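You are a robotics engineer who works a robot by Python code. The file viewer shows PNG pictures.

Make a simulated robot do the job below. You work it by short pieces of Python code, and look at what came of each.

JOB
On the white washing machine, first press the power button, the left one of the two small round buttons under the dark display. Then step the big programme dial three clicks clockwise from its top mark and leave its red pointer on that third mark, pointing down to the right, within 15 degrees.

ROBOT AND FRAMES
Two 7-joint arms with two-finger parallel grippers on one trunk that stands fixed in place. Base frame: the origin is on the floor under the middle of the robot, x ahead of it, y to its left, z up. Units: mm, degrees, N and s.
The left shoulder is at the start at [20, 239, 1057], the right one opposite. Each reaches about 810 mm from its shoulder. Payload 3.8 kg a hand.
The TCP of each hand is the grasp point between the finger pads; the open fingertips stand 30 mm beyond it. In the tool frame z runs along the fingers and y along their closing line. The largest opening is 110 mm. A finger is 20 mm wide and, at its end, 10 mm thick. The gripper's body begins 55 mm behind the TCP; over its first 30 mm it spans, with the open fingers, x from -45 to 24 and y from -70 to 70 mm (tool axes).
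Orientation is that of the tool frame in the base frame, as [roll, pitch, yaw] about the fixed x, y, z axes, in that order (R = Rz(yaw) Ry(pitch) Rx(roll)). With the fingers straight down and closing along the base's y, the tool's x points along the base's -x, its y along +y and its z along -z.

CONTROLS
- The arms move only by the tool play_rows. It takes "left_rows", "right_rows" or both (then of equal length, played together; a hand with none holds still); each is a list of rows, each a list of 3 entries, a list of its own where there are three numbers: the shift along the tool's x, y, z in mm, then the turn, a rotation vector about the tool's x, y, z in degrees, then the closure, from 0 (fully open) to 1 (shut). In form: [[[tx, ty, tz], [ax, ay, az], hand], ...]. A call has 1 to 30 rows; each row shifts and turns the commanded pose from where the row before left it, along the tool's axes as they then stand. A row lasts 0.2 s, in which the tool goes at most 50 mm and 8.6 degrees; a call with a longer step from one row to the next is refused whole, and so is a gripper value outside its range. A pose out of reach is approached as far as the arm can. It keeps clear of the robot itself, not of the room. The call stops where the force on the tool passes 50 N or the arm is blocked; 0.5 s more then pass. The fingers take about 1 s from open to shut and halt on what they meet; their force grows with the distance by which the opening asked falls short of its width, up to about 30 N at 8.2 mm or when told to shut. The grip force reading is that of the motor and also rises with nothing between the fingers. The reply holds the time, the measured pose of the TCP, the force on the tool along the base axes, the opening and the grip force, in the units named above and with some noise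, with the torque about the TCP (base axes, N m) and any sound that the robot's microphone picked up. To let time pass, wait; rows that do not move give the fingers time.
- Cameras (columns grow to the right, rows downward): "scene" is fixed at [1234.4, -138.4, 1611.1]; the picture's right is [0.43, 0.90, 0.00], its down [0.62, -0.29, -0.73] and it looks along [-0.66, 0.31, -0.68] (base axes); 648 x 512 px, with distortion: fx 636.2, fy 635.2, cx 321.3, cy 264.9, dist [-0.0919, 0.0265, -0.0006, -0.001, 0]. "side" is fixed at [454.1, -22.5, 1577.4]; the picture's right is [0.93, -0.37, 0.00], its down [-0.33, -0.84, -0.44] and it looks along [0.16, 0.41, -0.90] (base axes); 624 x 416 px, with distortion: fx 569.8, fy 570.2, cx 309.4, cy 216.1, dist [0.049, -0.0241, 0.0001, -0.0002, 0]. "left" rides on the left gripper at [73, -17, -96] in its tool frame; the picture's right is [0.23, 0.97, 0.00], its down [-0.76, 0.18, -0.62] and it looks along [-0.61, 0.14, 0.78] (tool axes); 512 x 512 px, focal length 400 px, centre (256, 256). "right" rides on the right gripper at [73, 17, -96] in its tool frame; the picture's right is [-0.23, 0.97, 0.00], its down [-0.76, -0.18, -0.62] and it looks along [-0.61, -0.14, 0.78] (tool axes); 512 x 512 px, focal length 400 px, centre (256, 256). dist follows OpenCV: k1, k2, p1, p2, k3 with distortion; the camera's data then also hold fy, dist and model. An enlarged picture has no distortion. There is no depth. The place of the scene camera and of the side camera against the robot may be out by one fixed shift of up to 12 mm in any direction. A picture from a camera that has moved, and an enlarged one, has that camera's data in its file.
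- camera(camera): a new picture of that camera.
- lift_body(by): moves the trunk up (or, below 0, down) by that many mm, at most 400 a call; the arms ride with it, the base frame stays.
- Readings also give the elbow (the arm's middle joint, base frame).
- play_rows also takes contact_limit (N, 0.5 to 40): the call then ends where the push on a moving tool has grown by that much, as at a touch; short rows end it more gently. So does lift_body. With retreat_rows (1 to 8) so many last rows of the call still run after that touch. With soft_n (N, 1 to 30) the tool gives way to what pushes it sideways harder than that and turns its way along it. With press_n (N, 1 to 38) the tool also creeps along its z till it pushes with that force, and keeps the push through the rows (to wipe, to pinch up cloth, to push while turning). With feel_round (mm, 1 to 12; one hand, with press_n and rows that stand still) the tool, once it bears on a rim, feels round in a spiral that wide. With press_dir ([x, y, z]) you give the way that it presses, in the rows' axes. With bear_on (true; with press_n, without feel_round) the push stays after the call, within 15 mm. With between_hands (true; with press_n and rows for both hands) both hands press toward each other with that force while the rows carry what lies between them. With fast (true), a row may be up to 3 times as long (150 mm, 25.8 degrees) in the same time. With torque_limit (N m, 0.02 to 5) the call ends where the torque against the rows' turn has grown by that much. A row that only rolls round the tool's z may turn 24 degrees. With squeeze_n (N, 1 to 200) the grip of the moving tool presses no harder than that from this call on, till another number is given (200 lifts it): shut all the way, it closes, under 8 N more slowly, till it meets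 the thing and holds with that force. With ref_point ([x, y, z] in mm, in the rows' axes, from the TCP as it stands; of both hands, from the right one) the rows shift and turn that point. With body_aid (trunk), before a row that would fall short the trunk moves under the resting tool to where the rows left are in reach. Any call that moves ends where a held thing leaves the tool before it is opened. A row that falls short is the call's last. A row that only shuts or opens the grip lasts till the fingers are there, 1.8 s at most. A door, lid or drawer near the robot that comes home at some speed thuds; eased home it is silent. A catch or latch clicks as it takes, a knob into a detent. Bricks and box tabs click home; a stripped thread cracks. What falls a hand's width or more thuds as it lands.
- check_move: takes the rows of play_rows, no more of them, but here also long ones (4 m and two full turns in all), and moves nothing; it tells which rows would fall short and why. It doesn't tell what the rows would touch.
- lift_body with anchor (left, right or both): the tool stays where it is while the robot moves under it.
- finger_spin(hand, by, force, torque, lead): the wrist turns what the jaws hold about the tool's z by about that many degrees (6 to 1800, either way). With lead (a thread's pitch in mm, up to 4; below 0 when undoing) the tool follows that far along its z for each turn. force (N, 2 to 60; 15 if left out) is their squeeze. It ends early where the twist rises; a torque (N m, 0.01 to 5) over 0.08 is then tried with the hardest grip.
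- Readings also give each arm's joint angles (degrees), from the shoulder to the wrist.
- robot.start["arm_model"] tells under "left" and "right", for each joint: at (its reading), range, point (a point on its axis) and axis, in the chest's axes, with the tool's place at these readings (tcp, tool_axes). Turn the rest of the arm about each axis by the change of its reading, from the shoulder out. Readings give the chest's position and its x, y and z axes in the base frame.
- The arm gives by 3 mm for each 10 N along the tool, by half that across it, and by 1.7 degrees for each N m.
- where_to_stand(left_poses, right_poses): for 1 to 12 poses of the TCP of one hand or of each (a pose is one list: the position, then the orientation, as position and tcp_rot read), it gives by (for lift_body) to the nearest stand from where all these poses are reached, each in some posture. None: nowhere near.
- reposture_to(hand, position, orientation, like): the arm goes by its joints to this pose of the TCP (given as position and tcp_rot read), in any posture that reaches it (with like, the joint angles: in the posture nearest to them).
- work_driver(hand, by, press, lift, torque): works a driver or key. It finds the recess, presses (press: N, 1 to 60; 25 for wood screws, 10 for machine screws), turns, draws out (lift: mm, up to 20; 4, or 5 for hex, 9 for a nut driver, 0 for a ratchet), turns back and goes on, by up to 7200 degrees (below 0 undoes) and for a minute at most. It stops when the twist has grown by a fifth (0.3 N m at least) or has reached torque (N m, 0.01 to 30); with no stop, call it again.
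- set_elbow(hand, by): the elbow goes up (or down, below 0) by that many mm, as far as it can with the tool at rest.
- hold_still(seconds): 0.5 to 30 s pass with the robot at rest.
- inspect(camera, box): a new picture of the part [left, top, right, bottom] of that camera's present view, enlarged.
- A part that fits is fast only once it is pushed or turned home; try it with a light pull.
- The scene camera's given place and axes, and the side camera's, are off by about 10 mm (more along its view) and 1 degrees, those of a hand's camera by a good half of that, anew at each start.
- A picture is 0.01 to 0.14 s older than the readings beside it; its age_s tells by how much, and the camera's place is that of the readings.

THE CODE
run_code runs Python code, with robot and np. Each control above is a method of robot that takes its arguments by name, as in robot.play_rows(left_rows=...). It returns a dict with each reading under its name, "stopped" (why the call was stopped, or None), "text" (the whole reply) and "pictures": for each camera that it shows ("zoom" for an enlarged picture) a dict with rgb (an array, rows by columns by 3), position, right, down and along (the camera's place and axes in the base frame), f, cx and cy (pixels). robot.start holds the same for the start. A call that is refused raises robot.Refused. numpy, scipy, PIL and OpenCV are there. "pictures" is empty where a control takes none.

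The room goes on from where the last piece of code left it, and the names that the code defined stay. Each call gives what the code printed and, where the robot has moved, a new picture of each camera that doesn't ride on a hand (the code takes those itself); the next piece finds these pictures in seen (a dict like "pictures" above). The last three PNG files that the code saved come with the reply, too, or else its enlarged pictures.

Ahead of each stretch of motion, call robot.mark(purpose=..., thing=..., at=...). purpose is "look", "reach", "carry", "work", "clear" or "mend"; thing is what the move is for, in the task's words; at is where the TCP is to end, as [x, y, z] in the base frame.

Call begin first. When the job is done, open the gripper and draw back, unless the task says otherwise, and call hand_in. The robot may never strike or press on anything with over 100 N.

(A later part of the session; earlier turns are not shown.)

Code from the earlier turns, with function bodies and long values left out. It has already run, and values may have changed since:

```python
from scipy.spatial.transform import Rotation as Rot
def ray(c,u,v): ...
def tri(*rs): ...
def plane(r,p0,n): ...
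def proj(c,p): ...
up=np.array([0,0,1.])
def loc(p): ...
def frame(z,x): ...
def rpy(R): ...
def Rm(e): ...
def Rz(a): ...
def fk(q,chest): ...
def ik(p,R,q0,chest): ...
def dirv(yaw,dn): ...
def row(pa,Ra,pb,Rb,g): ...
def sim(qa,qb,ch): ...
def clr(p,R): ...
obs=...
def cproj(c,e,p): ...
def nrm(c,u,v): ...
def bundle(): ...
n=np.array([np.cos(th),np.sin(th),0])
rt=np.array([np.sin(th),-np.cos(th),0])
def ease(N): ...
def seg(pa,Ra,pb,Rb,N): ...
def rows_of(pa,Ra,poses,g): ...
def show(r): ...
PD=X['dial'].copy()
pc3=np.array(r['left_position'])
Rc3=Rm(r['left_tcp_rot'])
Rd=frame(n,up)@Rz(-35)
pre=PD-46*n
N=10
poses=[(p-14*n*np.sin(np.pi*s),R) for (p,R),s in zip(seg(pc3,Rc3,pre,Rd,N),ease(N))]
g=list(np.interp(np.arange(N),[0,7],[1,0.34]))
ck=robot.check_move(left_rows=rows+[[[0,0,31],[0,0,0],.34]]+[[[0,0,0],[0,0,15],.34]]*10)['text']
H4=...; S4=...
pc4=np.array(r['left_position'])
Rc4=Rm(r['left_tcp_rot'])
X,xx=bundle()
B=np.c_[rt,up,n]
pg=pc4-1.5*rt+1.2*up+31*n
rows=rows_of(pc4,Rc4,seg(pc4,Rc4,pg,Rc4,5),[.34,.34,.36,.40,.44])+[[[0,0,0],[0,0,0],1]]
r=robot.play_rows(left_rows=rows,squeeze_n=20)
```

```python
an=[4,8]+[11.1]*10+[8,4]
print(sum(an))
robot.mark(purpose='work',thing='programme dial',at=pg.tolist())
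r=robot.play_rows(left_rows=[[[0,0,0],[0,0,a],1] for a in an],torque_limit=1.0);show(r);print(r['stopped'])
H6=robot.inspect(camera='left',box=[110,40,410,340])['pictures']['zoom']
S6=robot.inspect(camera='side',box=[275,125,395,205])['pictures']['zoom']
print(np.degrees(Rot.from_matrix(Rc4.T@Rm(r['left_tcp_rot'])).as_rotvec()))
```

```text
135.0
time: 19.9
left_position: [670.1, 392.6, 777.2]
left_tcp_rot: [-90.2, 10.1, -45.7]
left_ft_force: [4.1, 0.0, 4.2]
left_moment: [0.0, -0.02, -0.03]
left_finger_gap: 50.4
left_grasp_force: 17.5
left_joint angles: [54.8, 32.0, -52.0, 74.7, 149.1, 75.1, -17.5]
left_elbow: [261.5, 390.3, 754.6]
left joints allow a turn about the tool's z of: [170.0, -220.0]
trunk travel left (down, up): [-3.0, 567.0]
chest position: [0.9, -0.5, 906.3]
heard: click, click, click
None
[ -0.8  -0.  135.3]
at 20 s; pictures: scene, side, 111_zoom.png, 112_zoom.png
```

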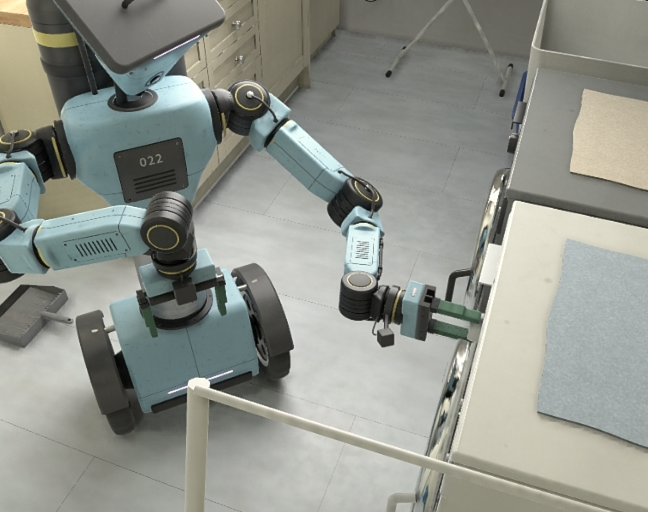

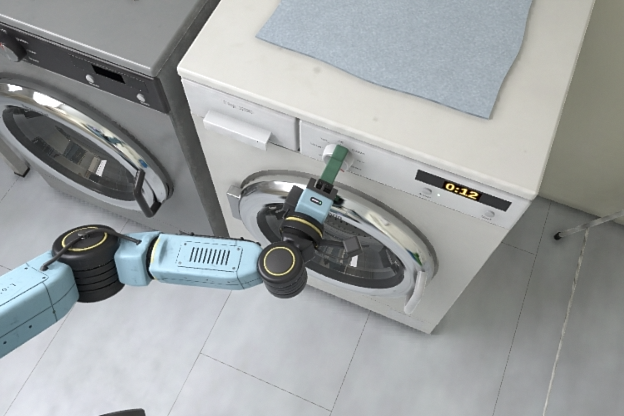

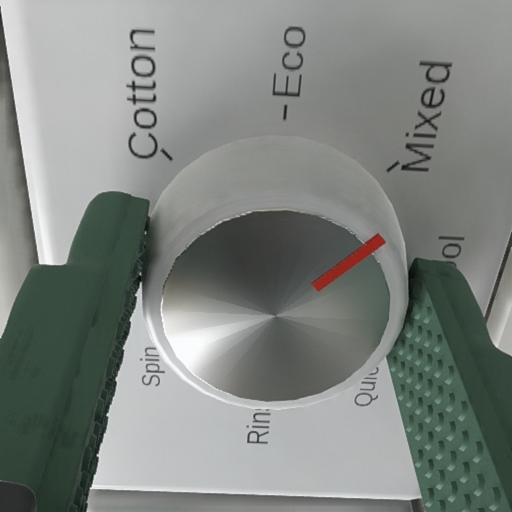

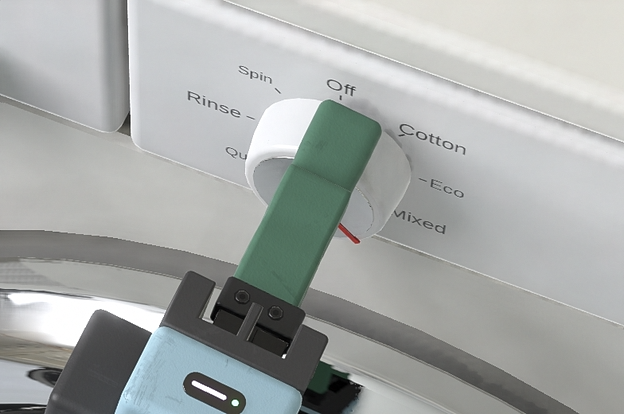

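```python
pc6=np.array(r['left_position']);Rc6=Rm(r['left_tcp_rot'])
pe=pc6-115*n-25*rt
poses=[(pc6-115*n*s-25*rt*s**3,Rc6) for s in ease(7)]
rows=[[[0,0,0],[0,0,0],0.32]]+rows_of(pc6,Rc6,poses,[.32,.3,.25,.15,.05,0,0])
ck=robot.check_move(left_rows=rows)['text'];print(ck)
assert 'every row' in ck
robot.mark(purpose='clear',thing='programme dial',at=pe.tolist())
r=robot.play_rows(left_rows=rows);show(r)
H7=robot.inspect(camera='left',box=[130,0,350,220])['pictures']['zoom']
S7=robot.inspect(camera='side',box=[275,125,395,205])['pictures']['zoom']
S8=robot.inspect(camera='side',box=[290,110,530,250])['pictures']['zoom']
def ang(c):
    im=c['rgb'].astype(int);m=(im[...,0]>130)&(im[...,0]-im[...,1]>70)&(im[...,0]-im[...,2]>70)
    v,u=np.nonzero(m);P=np.array([plane(ray(c,a,b),X['dial'],n) for a,b in zip(u,v)])@B[:,:2]
    d=np.linalg.svd(P-P.mean(0),full_matrices=False)[2][0];return np.degrees(np.arctan2(d[0],d[1]))%180
print('pointer angle: hand',ang(H7),'side',ang(S7),'before',ang(H4),ang(S4))
```

```text
every row is in reach
time: 22.5
left_position: [569.8, 327.5, 774.3]
left_tcp_rot: [-89.9, 10.0, -45.5]
left_ft_force: [-0.1, 0.3, -0.4]
left_moment: [-0.01, -0.03, -0.01]
left_finger_gap: 109.9
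left_grasp_force: 0.0
left_joint angles: [43.4, 34.2, -50.1, 101.8, 143.4, 93.8, -24.5]
left_elbow: [226.1, 401.5, 715.6]
left joints allow a turn about the tool's z of: [160.0, -230.0]
trunk travel left (down, up): [-3.0, 567.0]
chest position: [0.9, -0.3, 906.5]
pointer angle: hand 135.43670745839052 side 134.3920922891575 before 179.99350934078518 0.46851375956691754
at 23 s; pictures: scene, side, 116_zoom.png, 117_zoom.png, 118_zoom.png
```

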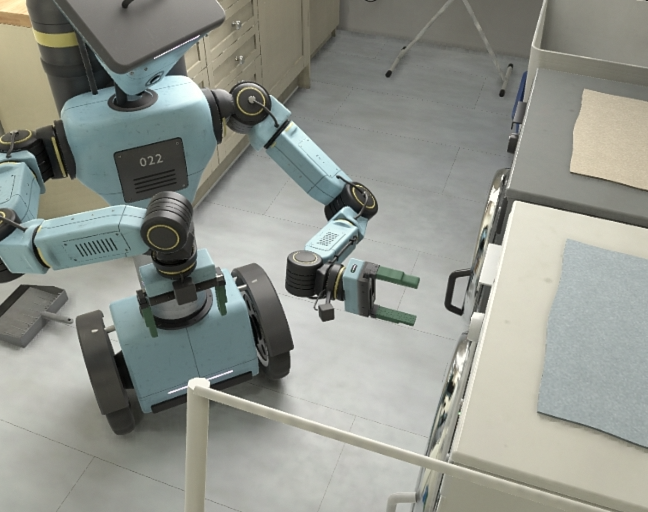

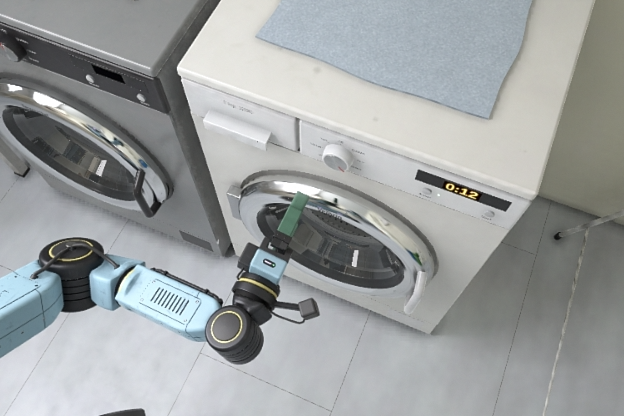

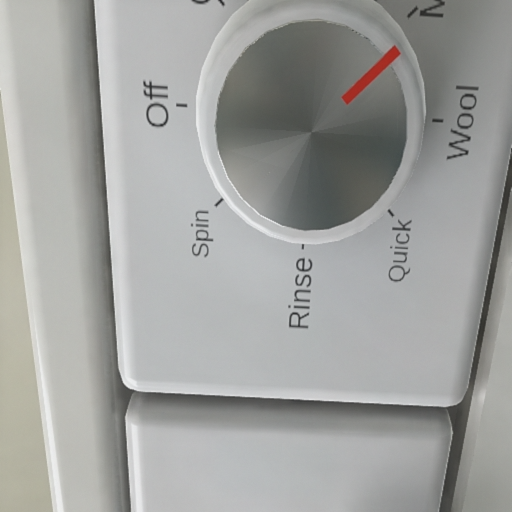

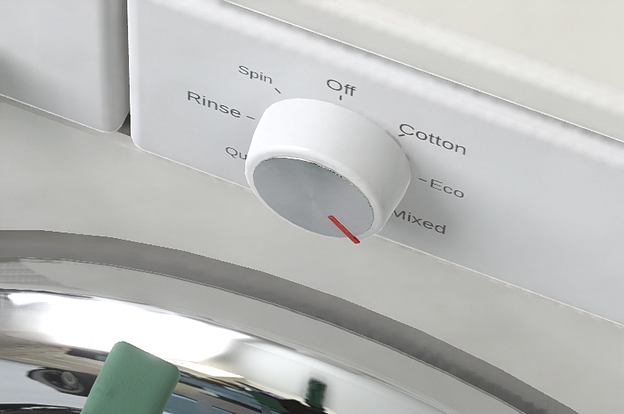

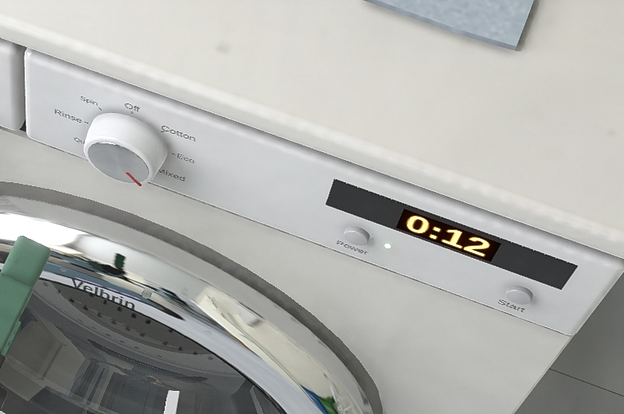

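Request:
hand_in()

```text
Handed in.
```

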